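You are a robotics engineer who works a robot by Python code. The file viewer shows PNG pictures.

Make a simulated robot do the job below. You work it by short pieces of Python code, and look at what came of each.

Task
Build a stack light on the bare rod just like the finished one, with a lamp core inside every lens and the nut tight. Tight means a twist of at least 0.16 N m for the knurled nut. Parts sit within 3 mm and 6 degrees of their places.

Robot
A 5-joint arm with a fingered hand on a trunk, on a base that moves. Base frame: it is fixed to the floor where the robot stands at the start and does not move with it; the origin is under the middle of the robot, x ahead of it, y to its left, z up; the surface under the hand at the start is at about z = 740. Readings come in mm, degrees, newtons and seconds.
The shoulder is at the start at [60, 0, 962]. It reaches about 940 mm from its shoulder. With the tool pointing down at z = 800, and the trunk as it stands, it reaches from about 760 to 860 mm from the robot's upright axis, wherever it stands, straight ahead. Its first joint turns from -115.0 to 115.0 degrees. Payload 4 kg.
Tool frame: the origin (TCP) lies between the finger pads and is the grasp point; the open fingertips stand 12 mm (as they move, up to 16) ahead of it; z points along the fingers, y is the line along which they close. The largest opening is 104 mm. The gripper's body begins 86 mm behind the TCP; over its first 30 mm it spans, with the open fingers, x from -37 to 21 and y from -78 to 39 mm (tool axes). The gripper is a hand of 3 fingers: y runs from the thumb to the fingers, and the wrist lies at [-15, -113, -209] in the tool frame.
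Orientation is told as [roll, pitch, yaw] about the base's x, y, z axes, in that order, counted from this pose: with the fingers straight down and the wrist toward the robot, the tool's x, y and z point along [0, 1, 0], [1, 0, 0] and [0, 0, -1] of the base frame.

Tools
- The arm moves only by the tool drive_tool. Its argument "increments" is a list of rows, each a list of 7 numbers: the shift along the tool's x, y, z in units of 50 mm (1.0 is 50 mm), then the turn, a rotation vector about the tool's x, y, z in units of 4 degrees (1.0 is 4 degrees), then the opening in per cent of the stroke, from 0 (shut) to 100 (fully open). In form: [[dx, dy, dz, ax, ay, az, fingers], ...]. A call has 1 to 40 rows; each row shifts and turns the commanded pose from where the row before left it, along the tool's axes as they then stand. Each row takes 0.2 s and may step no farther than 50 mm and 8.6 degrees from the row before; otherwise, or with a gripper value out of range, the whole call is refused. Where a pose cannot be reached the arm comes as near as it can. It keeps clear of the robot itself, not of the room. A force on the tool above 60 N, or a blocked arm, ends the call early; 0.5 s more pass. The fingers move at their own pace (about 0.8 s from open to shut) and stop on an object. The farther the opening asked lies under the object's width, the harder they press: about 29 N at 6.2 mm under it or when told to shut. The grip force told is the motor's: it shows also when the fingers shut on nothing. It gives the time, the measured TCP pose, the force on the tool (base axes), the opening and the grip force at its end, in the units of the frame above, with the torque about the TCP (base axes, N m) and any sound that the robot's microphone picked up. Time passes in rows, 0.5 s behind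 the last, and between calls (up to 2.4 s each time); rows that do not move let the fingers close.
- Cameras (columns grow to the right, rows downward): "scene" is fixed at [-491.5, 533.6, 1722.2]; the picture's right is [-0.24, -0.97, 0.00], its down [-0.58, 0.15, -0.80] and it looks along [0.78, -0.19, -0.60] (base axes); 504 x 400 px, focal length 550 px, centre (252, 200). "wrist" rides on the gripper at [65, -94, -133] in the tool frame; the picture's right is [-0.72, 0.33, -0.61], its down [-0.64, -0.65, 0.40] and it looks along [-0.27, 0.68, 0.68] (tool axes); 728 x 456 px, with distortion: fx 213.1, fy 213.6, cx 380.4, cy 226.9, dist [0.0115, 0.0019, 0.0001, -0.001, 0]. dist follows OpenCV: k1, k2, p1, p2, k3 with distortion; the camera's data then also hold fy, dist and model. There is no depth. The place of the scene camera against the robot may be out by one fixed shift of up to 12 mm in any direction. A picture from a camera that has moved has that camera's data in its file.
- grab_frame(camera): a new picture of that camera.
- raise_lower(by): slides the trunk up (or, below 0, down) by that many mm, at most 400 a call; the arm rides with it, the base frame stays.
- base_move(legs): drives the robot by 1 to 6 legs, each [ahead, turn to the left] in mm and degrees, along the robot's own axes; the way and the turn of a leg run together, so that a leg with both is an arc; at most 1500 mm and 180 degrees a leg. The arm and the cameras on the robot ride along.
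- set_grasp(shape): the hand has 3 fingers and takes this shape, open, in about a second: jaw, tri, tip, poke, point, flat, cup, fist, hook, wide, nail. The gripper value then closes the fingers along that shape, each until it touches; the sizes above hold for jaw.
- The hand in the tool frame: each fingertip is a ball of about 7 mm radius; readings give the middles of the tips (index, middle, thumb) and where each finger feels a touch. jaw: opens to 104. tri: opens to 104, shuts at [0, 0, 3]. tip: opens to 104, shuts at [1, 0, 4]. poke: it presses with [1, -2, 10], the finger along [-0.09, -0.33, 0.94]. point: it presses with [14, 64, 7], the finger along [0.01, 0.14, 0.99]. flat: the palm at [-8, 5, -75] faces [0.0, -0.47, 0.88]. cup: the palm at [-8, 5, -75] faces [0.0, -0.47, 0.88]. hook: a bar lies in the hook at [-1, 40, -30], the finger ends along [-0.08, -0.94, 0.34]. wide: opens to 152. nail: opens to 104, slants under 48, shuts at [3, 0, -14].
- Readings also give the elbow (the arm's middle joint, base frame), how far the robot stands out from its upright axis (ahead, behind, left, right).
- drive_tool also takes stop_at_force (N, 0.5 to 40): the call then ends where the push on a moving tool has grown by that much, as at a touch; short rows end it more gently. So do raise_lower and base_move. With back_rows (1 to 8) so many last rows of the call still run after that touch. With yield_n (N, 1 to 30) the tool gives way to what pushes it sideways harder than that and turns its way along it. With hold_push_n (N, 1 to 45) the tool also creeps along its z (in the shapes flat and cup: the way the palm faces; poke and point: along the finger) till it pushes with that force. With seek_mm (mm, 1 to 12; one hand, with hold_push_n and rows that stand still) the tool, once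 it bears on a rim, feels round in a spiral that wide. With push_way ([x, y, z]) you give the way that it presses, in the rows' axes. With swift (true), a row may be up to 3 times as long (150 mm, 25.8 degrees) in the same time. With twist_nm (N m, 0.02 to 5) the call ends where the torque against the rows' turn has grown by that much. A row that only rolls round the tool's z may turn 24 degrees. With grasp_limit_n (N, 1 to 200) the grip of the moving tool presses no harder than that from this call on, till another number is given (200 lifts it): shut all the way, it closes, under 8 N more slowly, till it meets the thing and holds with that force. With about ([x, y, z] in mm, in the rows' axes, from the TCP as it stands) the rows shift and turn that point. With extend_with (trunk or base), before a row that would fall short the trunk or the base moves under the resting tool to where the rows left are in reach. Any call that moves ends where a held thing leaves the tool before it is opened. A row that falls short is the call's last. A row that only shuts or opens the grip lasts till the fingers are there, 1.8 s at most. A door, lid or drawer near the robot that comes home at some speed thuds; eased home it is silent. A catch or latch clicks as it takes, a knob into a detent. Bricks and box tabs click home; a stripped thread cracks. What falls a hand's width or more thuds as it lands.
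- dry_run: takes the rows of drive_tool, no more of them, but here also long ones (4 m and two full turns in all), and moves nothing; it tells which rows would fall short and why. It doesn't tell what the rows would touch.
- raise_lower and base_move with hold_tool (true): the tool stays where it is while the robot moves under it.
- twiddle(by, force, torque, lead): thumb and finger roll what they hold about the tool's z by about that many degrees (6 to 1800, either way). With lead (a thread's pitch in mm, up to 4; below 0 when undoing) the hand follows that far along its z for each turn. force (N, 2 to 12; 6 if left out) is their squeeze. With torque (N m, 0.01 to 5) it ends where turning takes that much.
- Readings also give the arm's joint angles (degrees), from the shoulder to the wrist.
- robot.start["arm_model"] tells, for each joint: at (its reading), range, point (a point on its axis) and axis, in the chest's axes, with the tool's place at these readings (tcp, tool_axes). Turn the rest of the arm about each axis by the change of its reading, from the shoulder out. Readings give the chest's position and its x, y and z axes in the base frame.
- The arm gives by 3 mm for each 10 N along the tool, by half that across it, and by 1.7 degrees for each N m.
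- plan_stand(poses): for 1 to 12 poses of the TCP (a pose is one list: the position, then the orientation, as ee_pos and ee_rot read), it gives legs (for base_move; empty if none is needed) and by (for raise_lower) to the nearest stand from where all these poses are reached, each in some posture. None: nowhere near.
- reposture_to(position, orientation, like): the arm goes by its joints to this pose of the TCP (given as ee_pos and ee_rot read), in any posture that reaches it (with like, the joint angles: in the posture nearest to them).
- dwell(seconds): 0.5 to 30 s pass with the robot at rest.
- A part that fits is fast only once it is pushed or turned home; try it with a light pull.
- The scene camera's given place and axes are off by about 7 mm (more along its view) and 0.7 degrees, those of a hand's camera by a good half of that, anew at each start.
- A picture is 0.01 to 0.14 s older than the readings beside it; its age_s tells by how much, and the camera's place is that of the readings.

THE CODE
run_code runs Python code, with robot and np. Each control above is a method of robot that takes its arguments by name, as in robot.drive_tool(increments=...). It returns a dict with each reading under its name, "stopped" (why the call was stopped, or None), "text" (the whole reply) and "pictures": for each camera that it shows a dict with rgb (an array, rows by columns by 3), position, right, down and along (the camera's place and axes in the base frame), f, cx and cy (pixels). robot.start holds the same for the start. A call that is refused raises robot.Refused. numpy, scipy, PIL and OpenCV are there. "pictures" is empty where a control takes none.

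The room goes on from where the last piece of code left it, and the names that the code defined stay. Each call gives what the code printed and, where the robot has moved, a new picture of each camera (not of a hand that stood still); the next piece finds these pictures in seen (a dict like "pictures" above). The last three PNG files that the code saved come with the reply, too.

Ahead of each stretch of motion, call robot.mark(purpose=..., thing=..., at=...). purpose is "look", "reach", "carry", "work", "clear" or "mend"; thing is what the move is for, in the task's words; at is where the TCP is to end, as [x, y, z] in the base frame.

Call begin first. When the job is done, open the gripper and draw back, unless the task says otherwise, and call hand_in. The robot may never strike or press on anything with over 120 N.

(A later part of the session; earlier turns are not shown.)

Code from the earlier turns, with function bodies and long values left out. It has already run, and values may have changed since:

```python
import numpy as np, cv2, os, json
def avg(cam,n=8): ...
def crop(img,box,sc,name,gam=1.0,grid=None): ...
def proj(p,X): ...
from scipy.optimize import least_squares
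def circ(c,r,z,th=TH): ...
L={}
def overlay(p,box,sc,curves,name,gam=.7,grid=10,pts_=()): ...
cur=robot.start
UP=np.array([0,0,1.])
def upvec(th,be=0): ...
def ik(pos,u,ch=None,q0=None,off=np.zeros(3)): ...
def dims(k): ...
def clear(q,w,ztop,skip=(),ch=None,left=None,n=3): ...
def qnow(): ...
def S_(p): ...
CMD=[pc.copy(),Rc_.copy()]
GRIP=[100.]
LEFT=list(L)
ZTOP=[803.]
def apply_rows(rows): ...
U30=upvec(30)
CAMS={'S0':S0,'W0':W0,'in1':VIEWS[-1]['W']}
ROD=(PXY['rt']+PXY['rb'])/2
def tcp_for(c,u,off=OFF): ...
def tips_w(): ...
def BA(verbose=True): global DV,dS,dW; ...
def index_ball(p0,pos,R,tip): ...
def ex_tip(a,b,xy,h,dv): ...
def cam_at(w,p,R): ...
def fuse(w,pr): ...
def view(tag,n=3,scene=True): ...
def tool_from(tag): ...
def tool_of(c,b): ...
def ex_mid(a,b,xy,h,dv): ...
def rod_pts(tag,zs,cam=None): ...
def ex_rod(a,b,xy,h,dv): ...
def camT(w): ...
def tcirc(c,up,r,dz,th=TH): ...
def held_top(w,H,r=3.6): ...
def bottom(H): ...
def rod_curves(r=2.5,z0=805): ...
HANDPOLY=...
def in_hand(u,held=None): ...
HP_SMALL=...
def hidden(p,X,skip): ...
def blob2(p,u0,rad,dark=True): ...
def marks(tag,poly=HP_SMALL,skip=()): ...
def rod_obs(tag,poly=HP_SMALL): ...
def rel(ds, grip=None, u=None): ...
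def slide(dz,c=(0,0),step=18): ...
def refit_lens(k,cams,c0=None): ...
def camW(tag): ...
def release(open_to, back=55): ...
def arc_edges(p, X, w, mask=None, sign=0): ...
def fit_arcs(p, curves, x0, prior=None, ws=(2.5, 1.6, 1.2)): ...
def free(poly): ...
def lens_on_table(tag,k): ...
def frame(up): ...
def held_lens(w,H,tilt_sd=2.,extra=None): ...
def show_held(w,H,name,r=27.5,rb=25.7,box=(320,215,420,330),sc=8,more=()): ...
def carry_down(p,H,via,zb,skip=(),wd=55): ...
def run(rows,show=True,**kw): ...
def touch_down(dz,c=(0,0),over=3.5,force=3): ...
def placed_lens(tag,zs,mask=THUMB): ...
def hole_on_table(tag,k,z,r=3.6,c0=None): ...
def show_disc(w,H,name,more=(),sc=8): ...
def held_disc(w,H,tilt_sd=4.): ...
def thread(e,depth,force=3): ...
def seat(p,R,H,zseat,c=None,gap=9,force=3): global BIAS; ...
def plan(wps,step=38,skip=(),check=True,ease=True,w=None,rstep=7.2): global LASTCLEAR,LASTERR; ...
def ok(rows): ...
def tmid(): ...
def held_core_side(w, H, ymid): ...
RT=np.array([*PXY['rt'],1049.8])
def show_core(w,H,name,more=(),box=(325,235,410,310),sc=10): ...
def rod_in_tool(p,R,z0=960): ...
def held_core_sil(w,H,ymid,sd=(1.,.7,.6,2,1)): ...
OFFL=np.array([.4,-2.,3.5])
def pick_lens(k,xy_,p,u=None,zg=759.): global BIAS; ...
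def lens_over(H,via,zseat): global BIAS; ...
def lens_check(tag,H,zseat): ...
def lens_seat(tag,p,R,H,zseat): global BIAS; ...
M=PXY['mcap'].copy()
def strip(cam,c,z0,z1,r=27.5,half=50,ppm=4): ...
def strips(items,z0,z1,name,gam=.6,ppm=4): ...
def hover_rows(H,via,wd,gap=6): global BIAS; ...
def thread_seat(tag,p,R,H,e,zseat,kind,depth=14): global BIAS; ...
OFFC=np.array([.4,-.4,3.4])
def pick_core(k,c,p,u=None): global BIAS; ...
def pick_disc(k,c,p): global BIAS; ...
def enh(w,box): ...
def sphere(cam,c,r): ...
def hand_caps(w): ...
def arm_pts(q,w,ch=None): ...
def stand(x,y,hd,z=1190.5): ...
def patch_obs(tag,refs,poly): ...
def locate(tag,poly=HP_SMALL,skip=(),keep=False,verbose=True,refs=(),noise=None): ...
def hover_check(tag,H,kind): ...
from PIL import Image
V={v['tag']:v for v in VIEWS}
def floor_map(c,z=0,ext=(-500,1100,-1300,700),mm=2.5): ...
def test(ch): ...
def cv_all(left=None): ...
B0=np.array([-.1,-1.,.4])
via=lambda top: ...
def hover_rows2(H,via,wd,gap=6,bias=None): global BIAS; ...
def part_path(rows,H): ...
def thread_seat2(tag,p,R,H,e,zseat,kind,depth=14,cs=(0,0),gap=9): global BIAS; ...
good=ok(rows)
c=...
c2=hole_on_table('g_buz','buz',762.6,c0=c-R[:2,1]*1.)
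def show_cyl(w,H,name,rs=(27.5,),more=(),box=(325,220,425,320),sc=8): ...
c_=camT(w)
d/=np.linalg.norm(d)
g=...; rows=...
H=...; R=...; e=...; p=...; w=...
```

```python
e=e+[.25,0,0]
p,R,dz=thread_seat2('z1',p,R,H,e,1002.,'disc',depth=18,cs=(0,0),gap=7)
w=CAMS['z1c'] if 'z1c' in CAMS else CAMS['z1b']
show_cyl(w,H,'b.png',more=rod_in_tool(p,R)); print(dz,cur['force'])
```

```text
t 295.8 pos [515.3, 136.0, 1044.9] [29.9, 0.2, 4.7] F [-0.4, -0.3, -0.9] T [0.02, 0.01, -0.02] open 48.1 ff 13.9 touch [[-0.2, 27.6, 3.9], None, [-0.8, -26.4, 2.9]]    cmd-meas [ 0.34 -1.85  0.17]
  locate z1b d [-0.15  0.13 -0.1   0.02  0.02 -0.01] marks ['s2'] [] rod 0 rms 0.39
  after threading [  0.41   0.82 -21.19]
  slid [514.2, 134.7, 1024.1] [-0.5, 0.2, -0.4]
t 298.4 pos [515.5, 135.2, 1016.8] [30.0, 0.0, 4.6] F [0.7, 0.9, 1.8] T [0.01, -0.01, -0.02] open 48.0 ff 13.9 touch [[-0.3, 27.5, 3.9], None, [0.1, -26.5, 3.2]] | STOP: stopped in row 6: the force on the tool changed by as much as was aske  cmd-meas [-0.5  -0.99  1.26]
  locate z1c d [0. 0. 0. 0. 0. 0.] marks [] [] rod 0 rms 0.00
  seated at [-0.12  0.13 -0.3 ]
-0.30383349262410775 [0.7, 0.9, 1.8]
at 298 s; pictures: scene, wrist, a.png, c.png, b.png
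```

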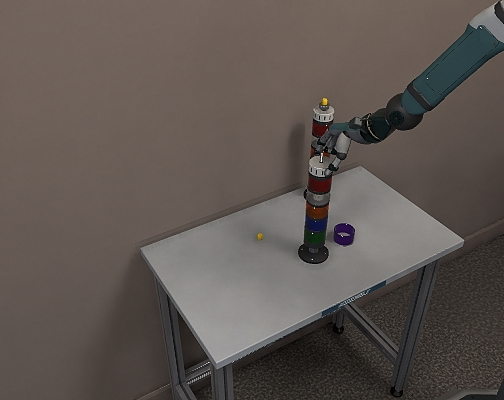

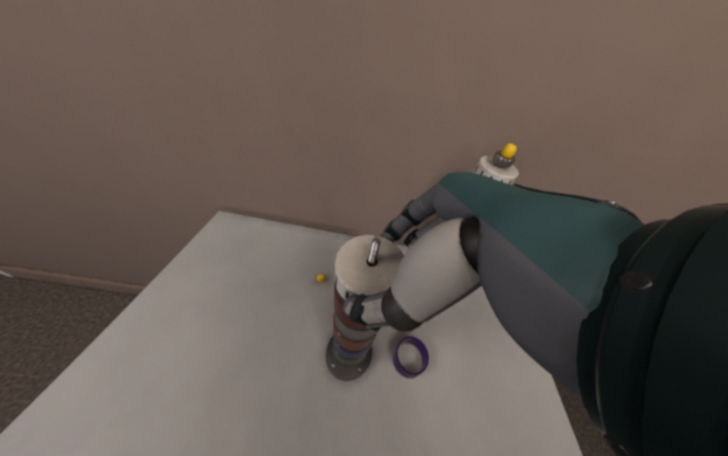

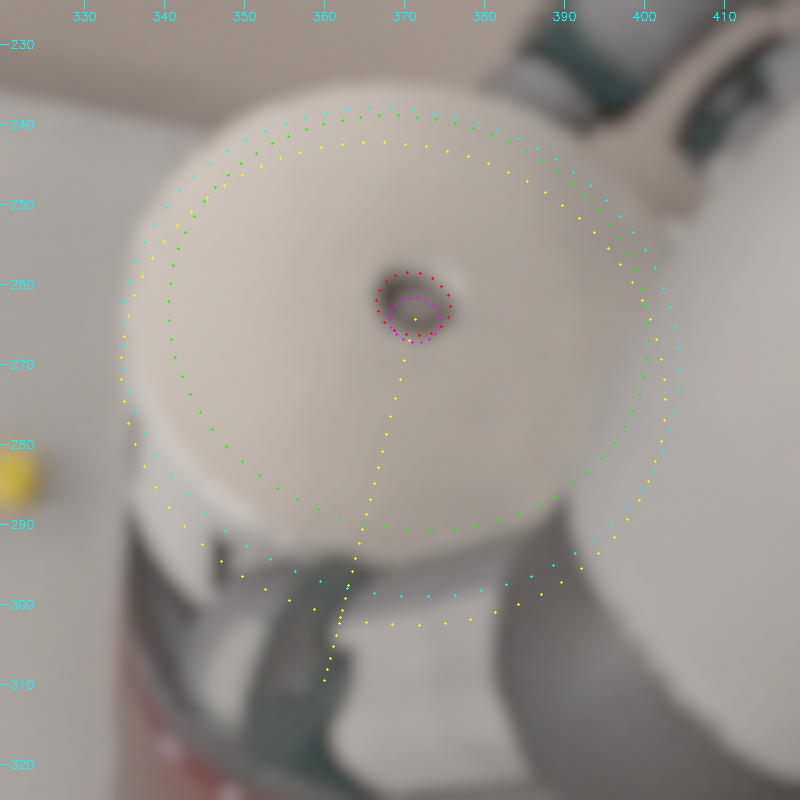

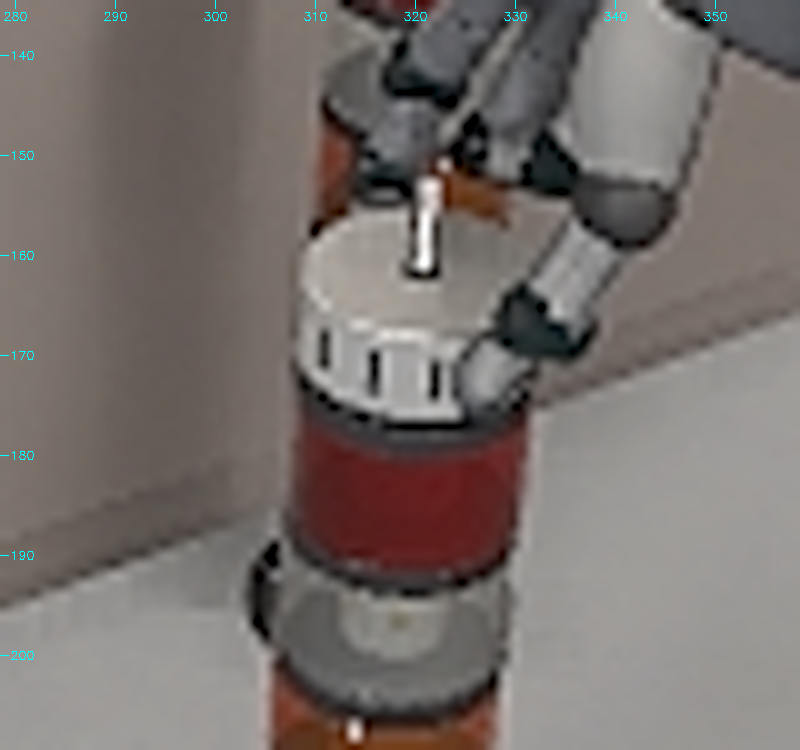

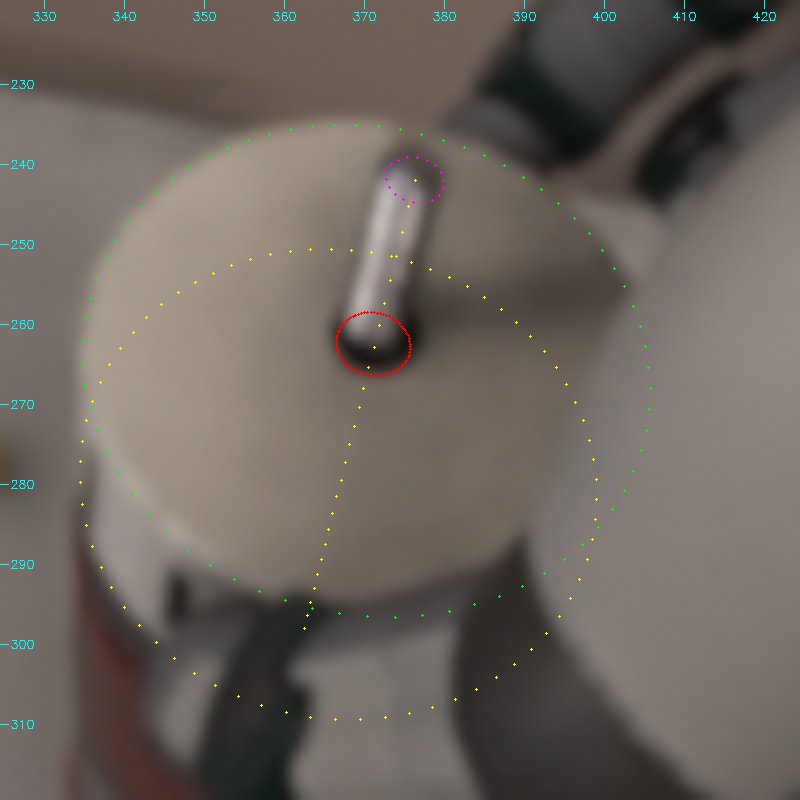

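```python
def tile(tags,X,half,sc,curves,name,gam=.8,n=3):
    ims=[]
    for t in tags:
        c=camW(t); u=proj(c,X)[0].round().astype(int); x0=int(np.clip(u[0]-half,0,728-2*half)); y0=int(np.clip(u[1]-half,0,456-2*half))
        im=overlay(c,(x0,y0,x0+2*half,y0+2*half),sc,curves,None,gam,None); cv2.putText(im,t,(5,20),0,.6,(0,255,255),1); ims.append(im)
    while len(ims)%n: ims.append(ims[0]*0)
    Image.fromarray(np.vstack([np.hstack(ims[i:i+n]) for i in range(0,len(ims),n)])).save(name)
tile(['l13','l14','c9c','l8','c13c','l12'],[*M,1030],28,9,[(circ(M,27.5,1024.3)[::2],(255,0,0)),(circ(M,27.5,1001.7)[::2],(0,255,0))],'a.png')
tile(['p10','g_coreD','p11','g_clear','p15','p2'],[*L['nut'],750],45,6,[],'b.png',.7)
```

```text
at 298 s; pictures: a.png, b.png
```

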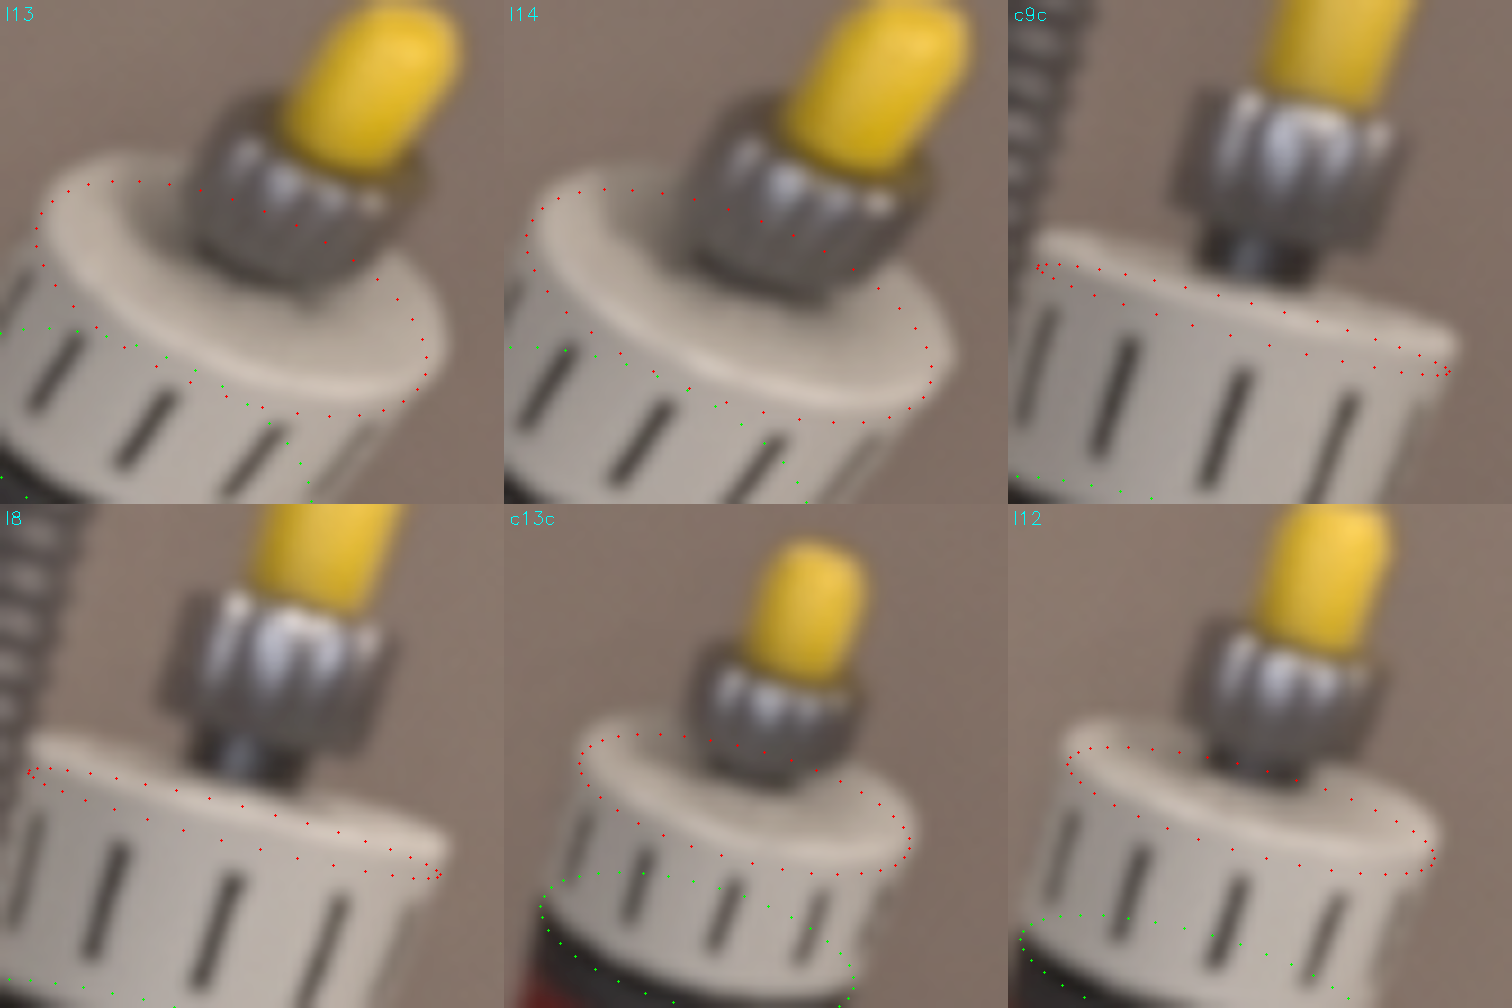

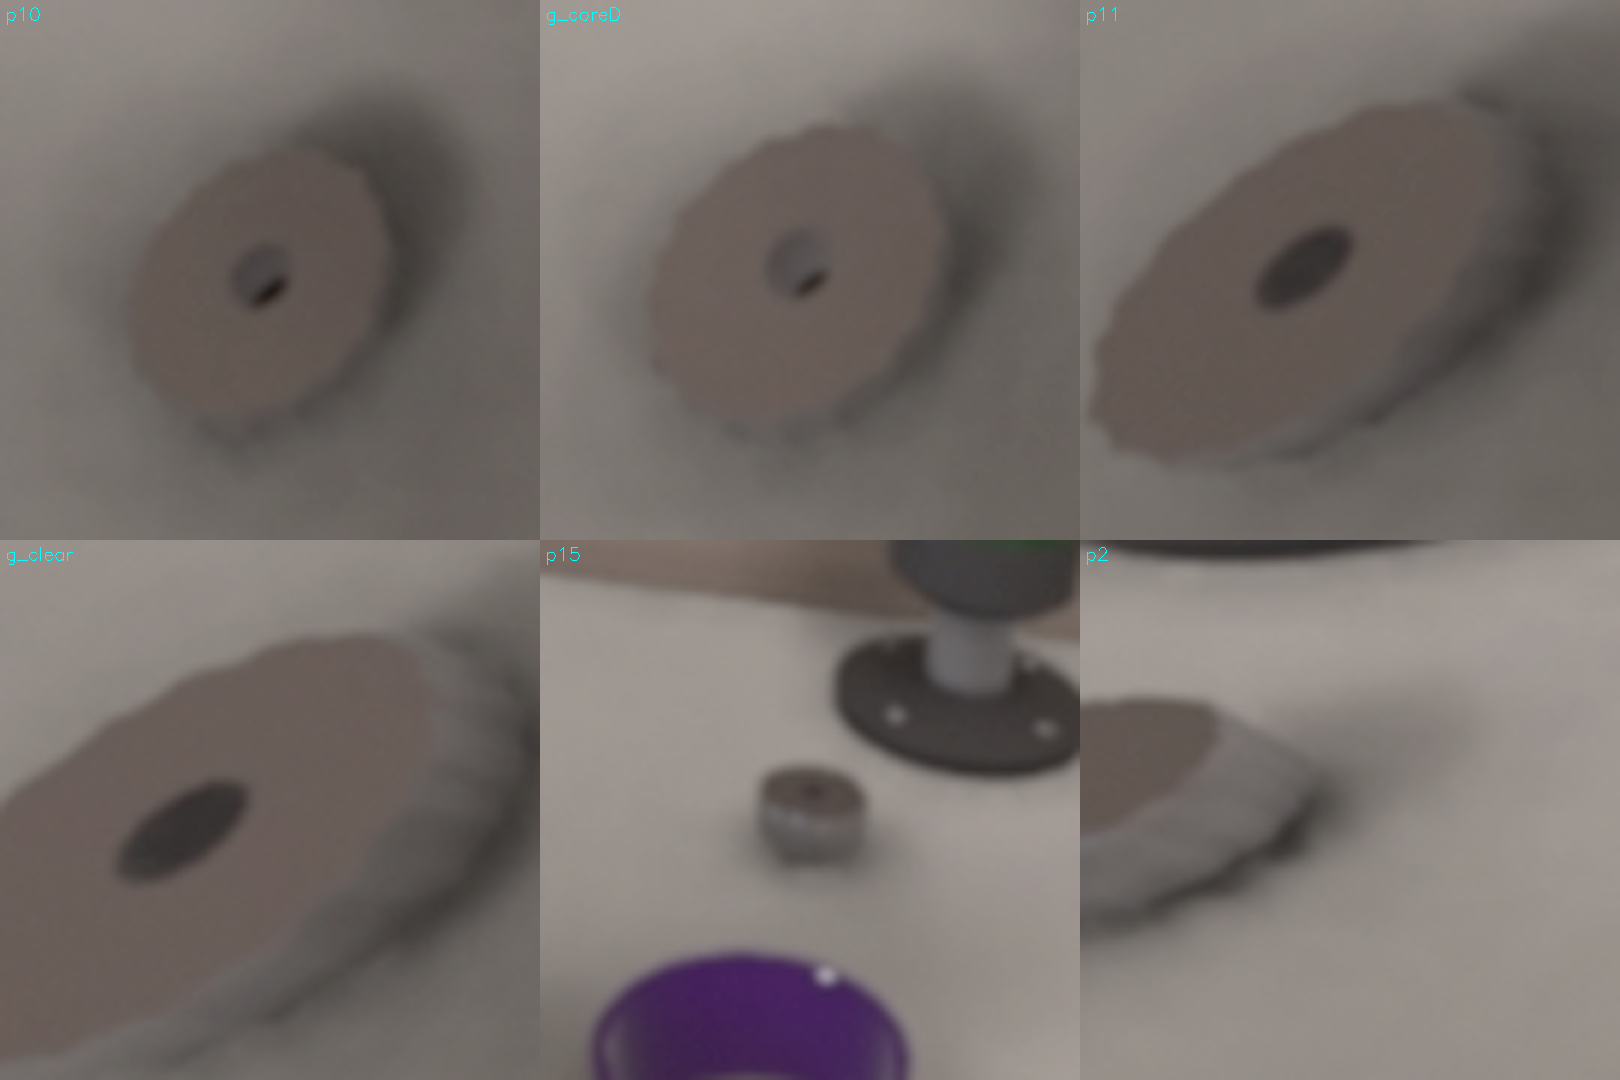

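```python
tags=['p10','g_coreD','p11','g_clear']
obs=[]
for t in tags:
    c=camW(t); u0=proj(c,[*L['nut'],756])[0]; print(t,u0)
cams=[camW(t) for t in tags]
hp={'p10':(260/6,277/6),'g_coreD':((797-540)/6,263/6),'p11':((1305-1080)/6,268/6),'g_clear':(181/6,(833-540)/6)}
U=[]
for t,c in zip(tags,cams):
    u=proj(c,[*L['nut'],750])[0].round().astype(int); x0=int(np.clip(u[0]-45,0,728-90)); y0=int(np.clip(u[1]-45,0,456-90))
    U.append(np.array(hp[t])+[x0-.5,y0-.5])
c=camW('p15'); u=proj(c,[*L['nut'],750])[0].round().astype(int); U.append(np.array([(814-540)/6,(791-540)/6])+u-45.5); cams.append(c)
o=least_squares(lambda X:np.concatenate([proj(c,X)[0]-u for c,u in zip(cams,U)]),[663,65,756]); print(o.x,o.fun)
NT=o.x
def nutc(X,r=13.,hh=12.,rc=7.,h=17.):
    return [(circ(X[:2],r,X[2])[::2],(0,255,0)),(circ(X[:2],r,X[2]-hh)[::2],(255,255,0)),(circ(X[:2],rc,X[2]-h)[::3],(255,0,0)),(circ(X[:2],2.8,X[2])[::6],(0,255,255))]
tile(['p10','p11','g_clear','p2','g2','g_coreD'],NT-[0,0,5],48,5,nutc(NT,13,12,7,NT[2]-739.6),'a.png',.7)
tile(['p15','g_d3','c9c','l8','l13','c13c'],NT-[0,0,5],16,15,nutc(NT,13,12,7,NT[2]-739.6),'b.png',.7)
tile(['c9c','l8','l12','l13'],[*M,1043],26,12,nutc(np.array([*M,1027.6+NT[2]-739.6]),13,12,7,NT[2]-739.6)+[(circ(M,27.5,1027.6)[::2],(255,0,255)),(circ(M,7,1060)[::2],(255,0,255))],'c.png',.7,2)
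```

```text
p10 [290.   348.82]
g_coreD [285.49 339.05]
p11 [121.36 391.52]
g_clear [ 76.74 380.72]
[662.31  65.42 756.73] [ 0.42 -1.03  0.26  0.67 -2.14  2.02  1.4  -1.51 -0.37  0.06]
at 298 s; pictures: a.png, b.png, c.png
```

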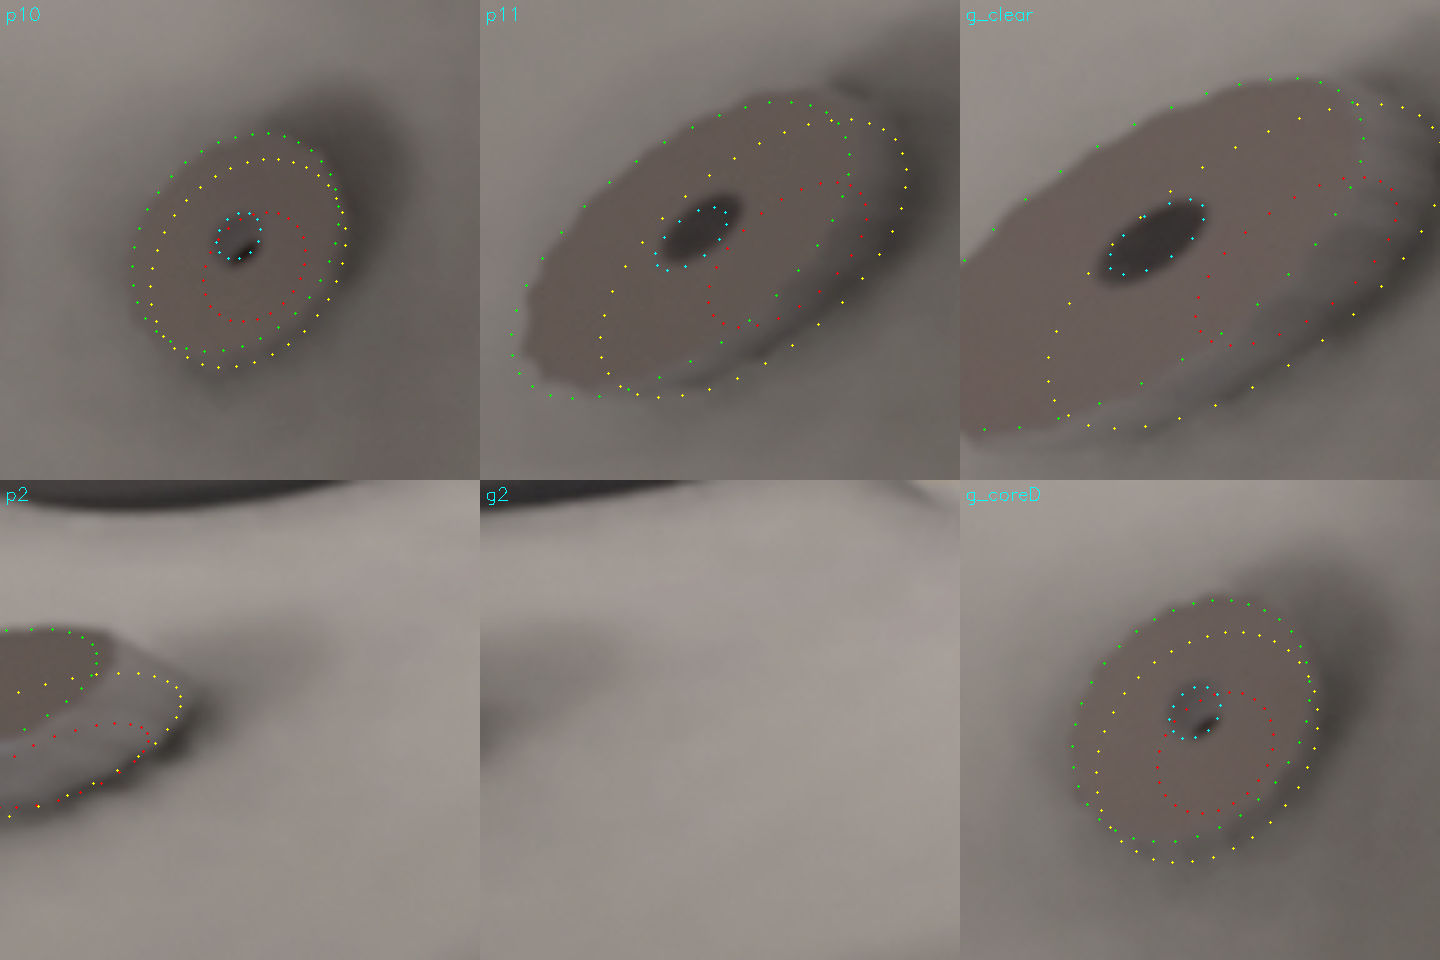

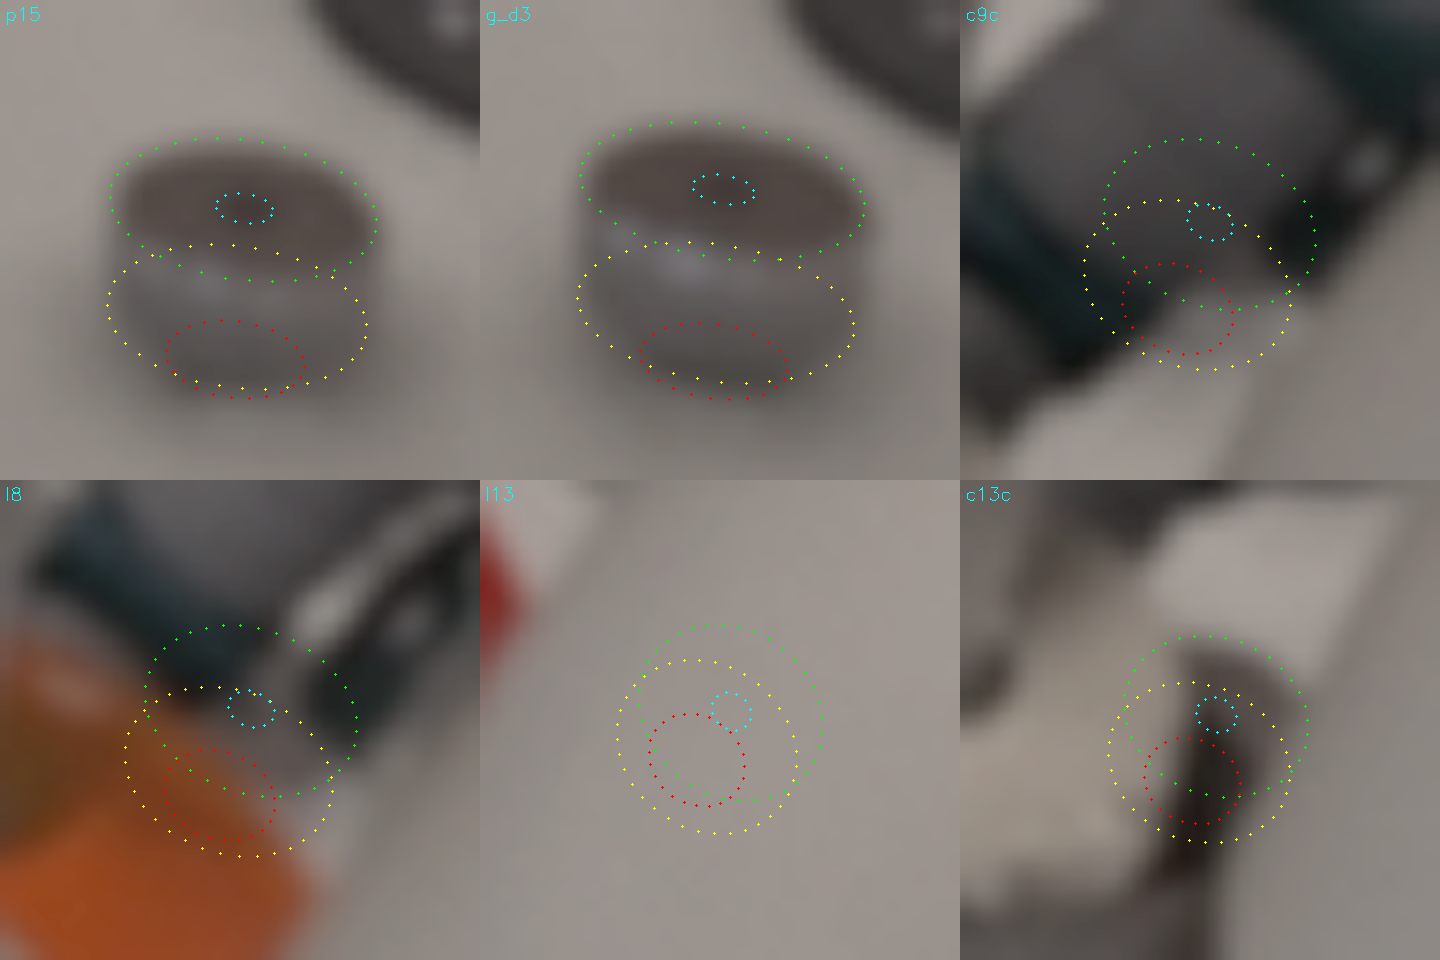

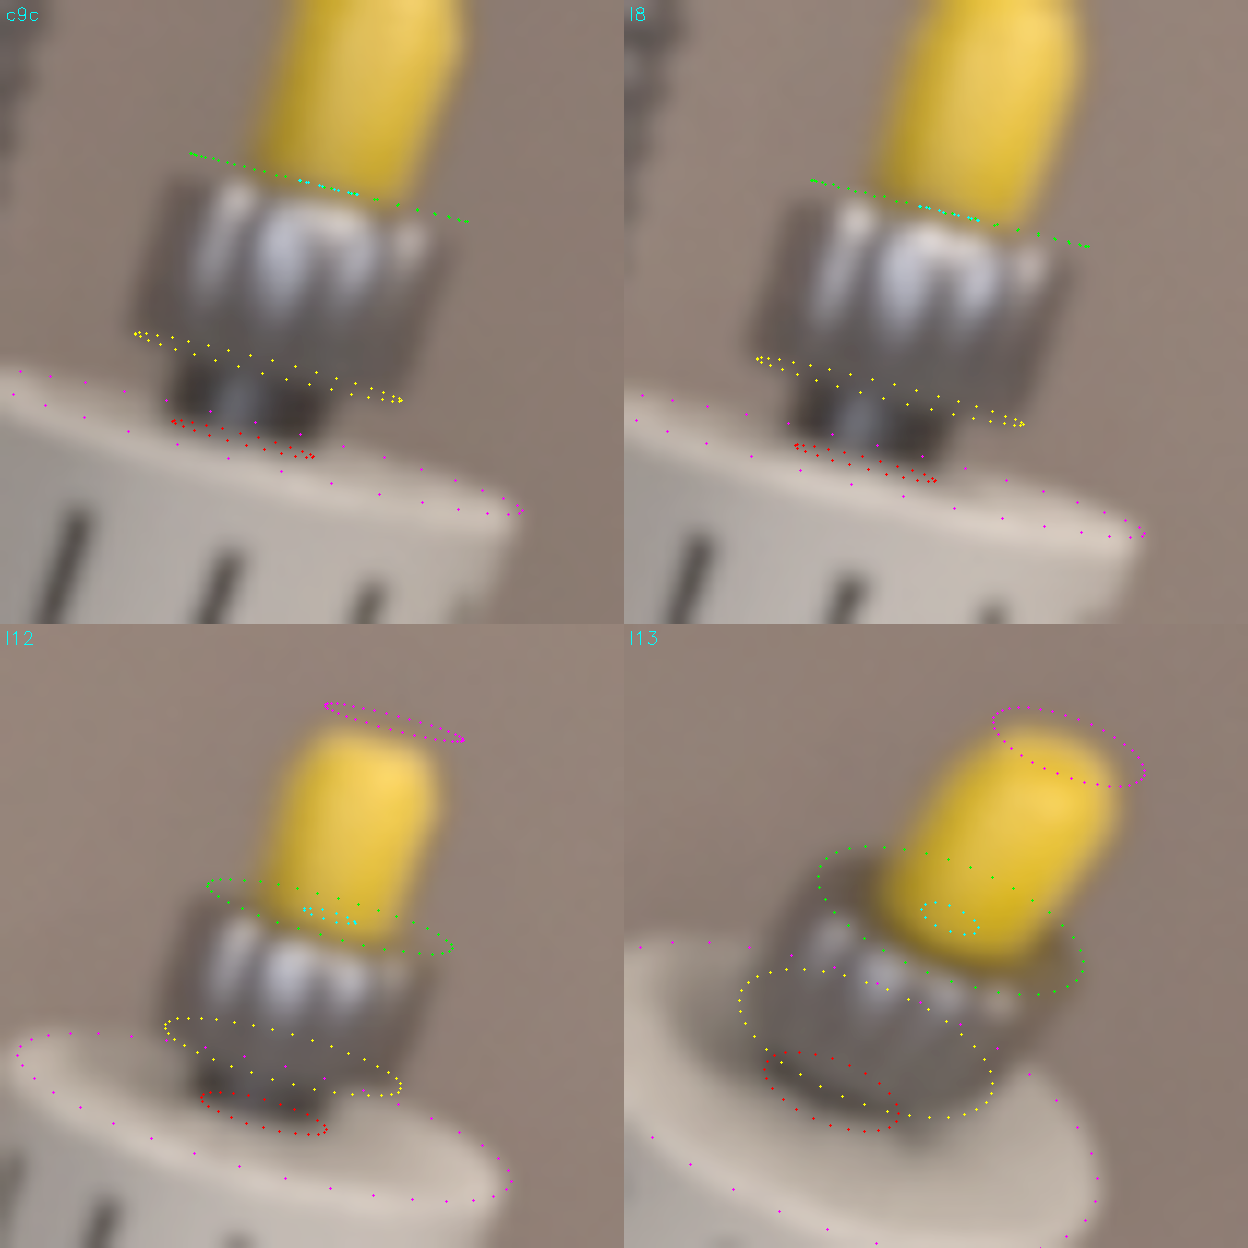

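```python
L['nut']=np.array([662.6,65.3])
_d=dims
def dims(k): return {'nut':(13,16),'cap':(7,15)}.get(k) or _d(k)
p,R=tool_from('z1c'); BIAS=CMD[0]-p
U0=upvec(0)
robot.mark(purpose='clear',thing='buzzer',at=[float(v) for v in p-R[:,2]*45])
run(release(68))
ZTOP[0]=1026; BIAS=B0.copy()
g=tcp_for([*L['nut'],751.],U0,OFFC); print(g)
best=None
for v1 in ([535,75,1050],[550,80,1055]):
  for v2 in ([600,25,985],[610,35,990],[590,20,960]):
    for v3 in ([640,35,870],[645,45,860]):
        wp=[(p-R[:,2]*30+[0,-5,0],U30,68),(v1,upvec(24),62),(v2,upvec(10),48),(v3,U0,40),(g+[-1,-2,50],U0,39),(g+[0,0,25],U0,39)]
        rows=plan(wp,step=42); m=min([c[0] for c in LASTCLEAR if c[1]!='nut' and c[3]>.05]+[99])
        if best is None or m>best[0]: best=(m,wp)
print(best)
rows=plan(best[1],step=42); good=ok(rows)
sv=[CMD[0].copy(),CMD[1].copy()]; q=qnow(); g_=GRIP[0]
for r_ in rows:
    apply_rows([r_]); q,_=ik(CMD[0]-BIAS,CMD[1].T@UP,None,q); print((CMD[0]-BIAS).round(0),clear(q,r_[6]*1.04,1026,(),None,LEFT,3))
CMD[0],CMD[1]=sv; GRIP[0]=g_
```

```text
t 299.7 pos [515.5, 135.2, 1016.5] [29.9, 0.1, 4.6] F [-0.4, -1.2, 0.1] T [-0.01, 0.01, -0.03] open 71.8 ff 0.0 touch None   ['mean force: [0.03, -0.11, 0.71]'] cmd-meas [-0.5  -0.99  1.56]
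[663.14  65.13 754.4 ]
rows 12 ikerr 0.00 clear [(6, 'stack', 'th', 0.0), (17, 'nut', 'f1', 1.0), (21, 'model', 'palm', 0.94), (21, 'rod', 'f2', 0.0)]
rows 12 ikerr 0.00 clear [(6, 'stack', 'th', 0.0), (17, 'nut', 'f1', 1.0), (21, 'model', 'palm', 0.94), (21, 'rod', 'f2', 0.0)]
rows 12 ikerr 0.00 clear [(6, 'stack', 'th', 0.0), (17, 'nut', 'f1', 1.0), (21, 'model', 'palm', 0.94), (21, 'rod', 'f2', 0.0)]
rows 12 ikerr 0.00 clear [(6, 'stack', 'th', 0.0), (17, 'nut', 'f1', 1.0), (21, 'model', 'palm', 0.94), (21, 'rod', 'f2', 0.0)]
rows 12 ikerr 0.00 clear [(6, 'stack', 'th', 0.0), (17, 'nut', 'f1', 1.0), (21, 'model', 'palm', 0.94), (21, 'rod', 'f2', 0.0)]
rows 12 ikerr 0.00 clear [(6, 'stack', 'th', 0.0), (17, 'nut', 'f1', 1.0), (21, 'model', 'palm', 0.94), (21, 'rod', 'f2', 0.0)]
rows 12 ikerr 0.00 clear [(6, 'stack', 'th', 0.0), (17, 'nut', 'f1', 1.0), (21, 'model', 'palm', 0.94), (21, 'rod', 'f2', 0.0)]
rows 12 ikerr 0.00 clear [(6, 'stack', 'th', 0.0), (17, 'nut', 'f1', 1.0), (21, 'model', 'palm', 0.94), (21, 'rod', 'f2', 0.0)]
rows 12 ikerr 0.00 clear [(6, 'stack', 'th', 0.0), (17, 'nut', 'f1', 1.0), (21, 'model', 'palm', 0.94), (21, 'rod', 'f2', 0.0)]
rows 12 ikerr 0.00 clear [(6, 'stack', 'th', 0.0), (17, 'nut', 'f1', 1.0), (21, 'model', 'palm', 0.94), (21, 'rod', 'f2', 0.0)]
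rows 13 ikerr 0.00 clear [(6, 'stack', 'th', 0.0), (17, 'nut', 'f1', 1.0), (21, 'model', 'palm', 0.94), (21, 'rod', 'f2', 0.0)]
rows 12 ikerr 0.00 clear [(6, 'stack', 'th', 0.0), (17, 'nut', 'f1', 1.0), (21, 'model', 'palm', 0.94), (21, 'rod', 'f2', 0.0)]
(21, [(array([ 516.09,  115.2 , 1043.04]), array([ 0.5 , -0.  , -0.87]), 68), ([535, 75, 1050], array([ 0.41, -0.  , -0.91]), 62), ([600, 25, 985], array([ 0.17, -0.  , -0.98]), 48), ([640, 35, 870], array([ 0., -0., -1.]), 40), (array([662.14,  63.13, 804.4 ]), array([ 0., -0., -1.]), 39), (array([663.14,  65.13, 779.4 ]), array([ 0., -0., -1.]), 39)])
rows 12 ikerr 0.00 clear [(6, 'stack', 'th', 0.0), (17, 'nut', 'f1', 1.0), (21, 'model', 'palm', 0.94), (21, 'rod', 'f2', 0.0)]
[ 515.  129. 1029.] [(7, 'stack', 'th'), (27, 'rod', 'f2'), (163, 'model', 'f1')]
[ 518.  107. 1045.] [(20, 'stack', 'th'), (39, 'rod', 'th'), (155, 'model', 'f1')]
[ 537.   72. 1050.] [(40, 'stack', 'th'), (59, 'rod', 'th'), (134, 'model', 'f1')]
[ 563.   45. 1032.] [(62, 'stack', 'th'), (86, 'rod', 'th'), (109, 'model', 'f1')]
[ 588.   29. 1003.] [(86, 'stack', 'th'), (88, 'model', 'f1'), (111, 'rod', 'th')]
[608.  25. 969.] [(69, 'model', 'f1'), (92, 'stack', 'cam'), (93, 'rod', 'cam')]
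[621.  28. 932.] [(57, 'model', 'f1'), (61, 'stack', 'cam'), (73, 'rod', 'cam')]
[633.  32. 892.] [(43, 'stack', 'cam'), (47, 'model', 'f1'), (67, 'rod', 'cam')]
[646.  40. 854.] [(35, 'model', 'palm'), (36, 'stack', 'cam'), (60, 'rod', 'cam')]
[660.  59. 820.] [(23, 'model', 'palm'), (24, 'stack', 'cam'), (48, 'rod', 'cam')]
[663.  65. 792.] [(20, 'stack', 'cam'), (21, 'model', 'palm'), (28, 'nut', 'f1')]
[663.  65. 779.] [(17, 'nut', 'f1'), (20, 'stack', 'cam'), (21, 'model', 'palm')]
at 300 s; pictures: scene, wrist
```

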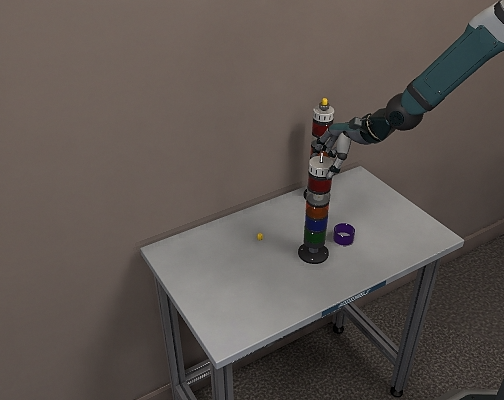

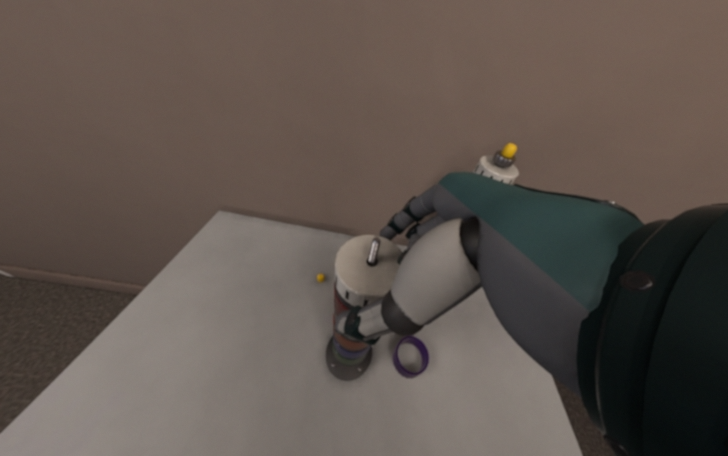

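```python
rows=plan(best[1],step=34)
robot.mark(purpose='reach',thing='knurled nut',at=[float(v) for v in g])
if ok(rows):
    run(rows)
    w,s_=view('p17',n=6); p,R=locate('p17',HP_SMALL); print(p,CMD[0]-p,R.T@UP)
    c=camW('p17'); u0=proj(c,[*L['nut'],756])[0]
    overlay(c,(330,235,420,325),10,nutc(np.array([*L['nut'],756]),13,11,7.5,16),'a.png',.7,10)
    crop(s_['rgb'],(280,90,400,260),6,'b.png',.7,10); print(cur['fingertips'])
```

```text
rows 15 ikerr 0.00 clear [(6, 'stack', 'th', 0.0), (17, 'nut', 'f1', 1.0), (21, 'model', 'palm', 0.94), (21, 'rod', 'f2', 0.0)]
t 303.1 pos [662.1, 62.9, 778.9] [0.1, 0.2, 27.1] F [0.2, -0.5, 0.6] T [0.03, 0.0, 0.01] open 40.4 ff 0.1 touch None    cmd-meas [0.94 1.23 0.9 ]
  locate p17 d [0. 0. 0. 0. 0. 0.] marks [] [] rod 0 rms 0.00
[662.9   62.22 779.3 ] [0.15 1.91 0.5 ] [ 0. -0. -1.]
[[0.1, 28.0, 4.2], [-8.7, -4.2, -47.3], [0.0, -28.2, 2.9]]
at 303 s; pictures: scene, wrist, a.png, b.png
```

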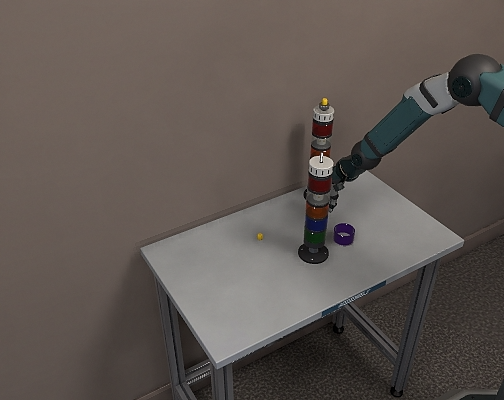

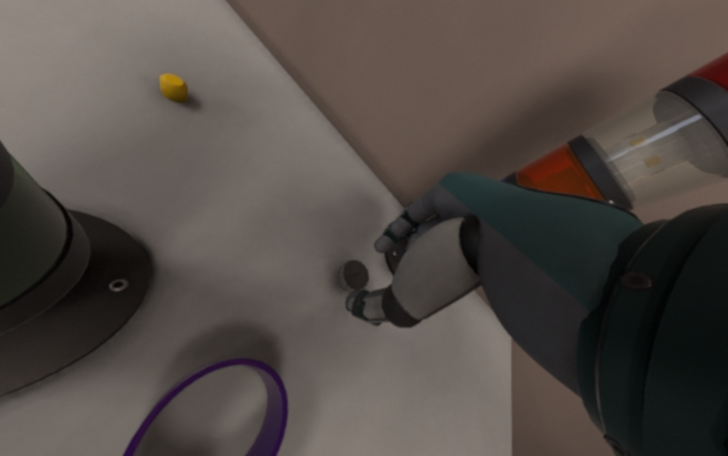

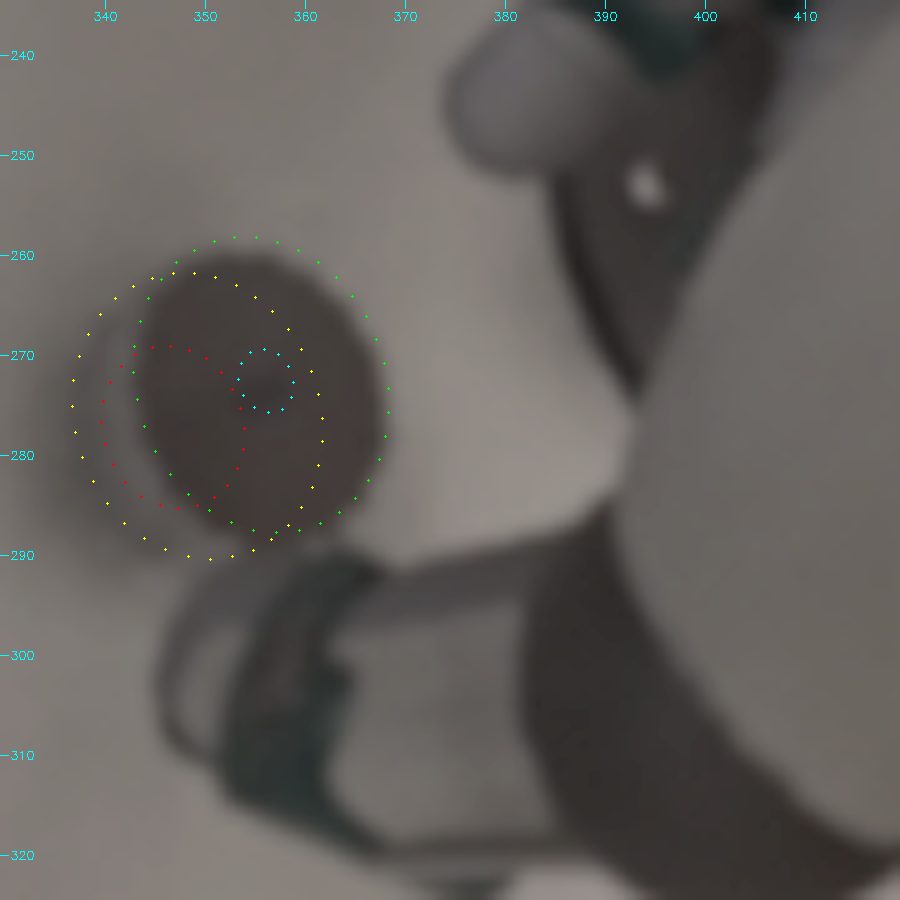

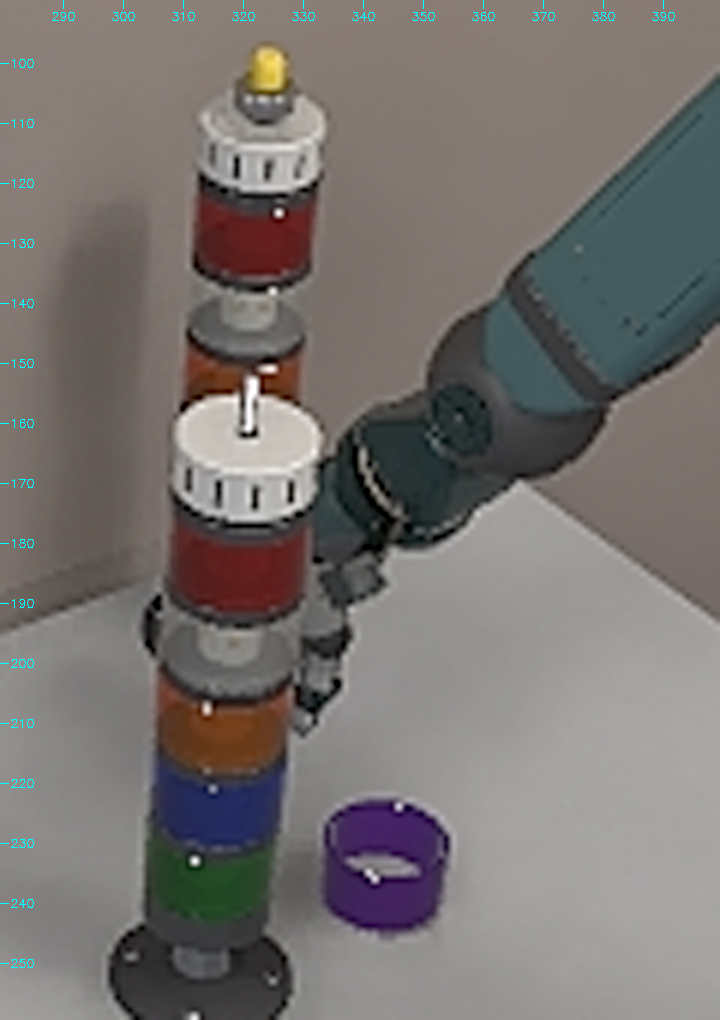

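```python
def unwrap(c,ctr,r,z0,z1,span=75,sc=14):
    a0=np.arctan2(*(c['position'][:2]-ctr)[::-1]); A=a0+np.radians(np.linspace(-span,span,int(2*np.radians(span)*r*sc/2))); Z=np.arange(z1,z0,-1/sc)
    AA,ZZ=np.meshgrid(A,Z); X=np.c_[ctr[0]+r*np.cos(AA.ravel()),ctr[1]+r*np.sin(AA.ravel()),ZZ.ravel()]; uv=proj(c,X).astype(np.float32)
    im=cv2.remap(c['f32'].astype(np.float32),uv[:,0].reshape(AA.shape),uv[:,1].reshape(AA.shape),cv2.INTER_CUBIC); im=(255*(np.clip(im,0,255)/255)**.7).astype(np.uint8)
    for z in np.arange(np.ceil(z0/5)*5,z1,5): y=int((z1-z)*sc); cv2.line(im,(0,y),(14,y),(0,255,255),1); cv2.line(im,(im.shape[1]//2-6,y),(im.shape[1]//2+6,y),(255,0,0),1); cv2.putText(im,'%d'%z,(16,y+4),0,.45,(0,255,255),1)
    return im
sc_=S_(avg('scene',16)[0])
row1=np.hstack([unwrap(camW('l13'),M,27.5,988,1036),unwrap(camW('c13c'),M,27.5,988,1036),unwrap(camW('l8'),M,27.5,988,1036)])
row2=np.hstack([unwrap(sc_,M,27.5,988,1036),unwrap(sc_,ROD+[.3,-.5],27.5,988,1036),unwrap(S_(V['p13']['S']),L['buz'],27.5,988-263.5,1036-263.5)])
Image.fromarray(np.vstack([row1,row2])).save('a.png')
```

```text
at 303 s; pictures: a.png
```

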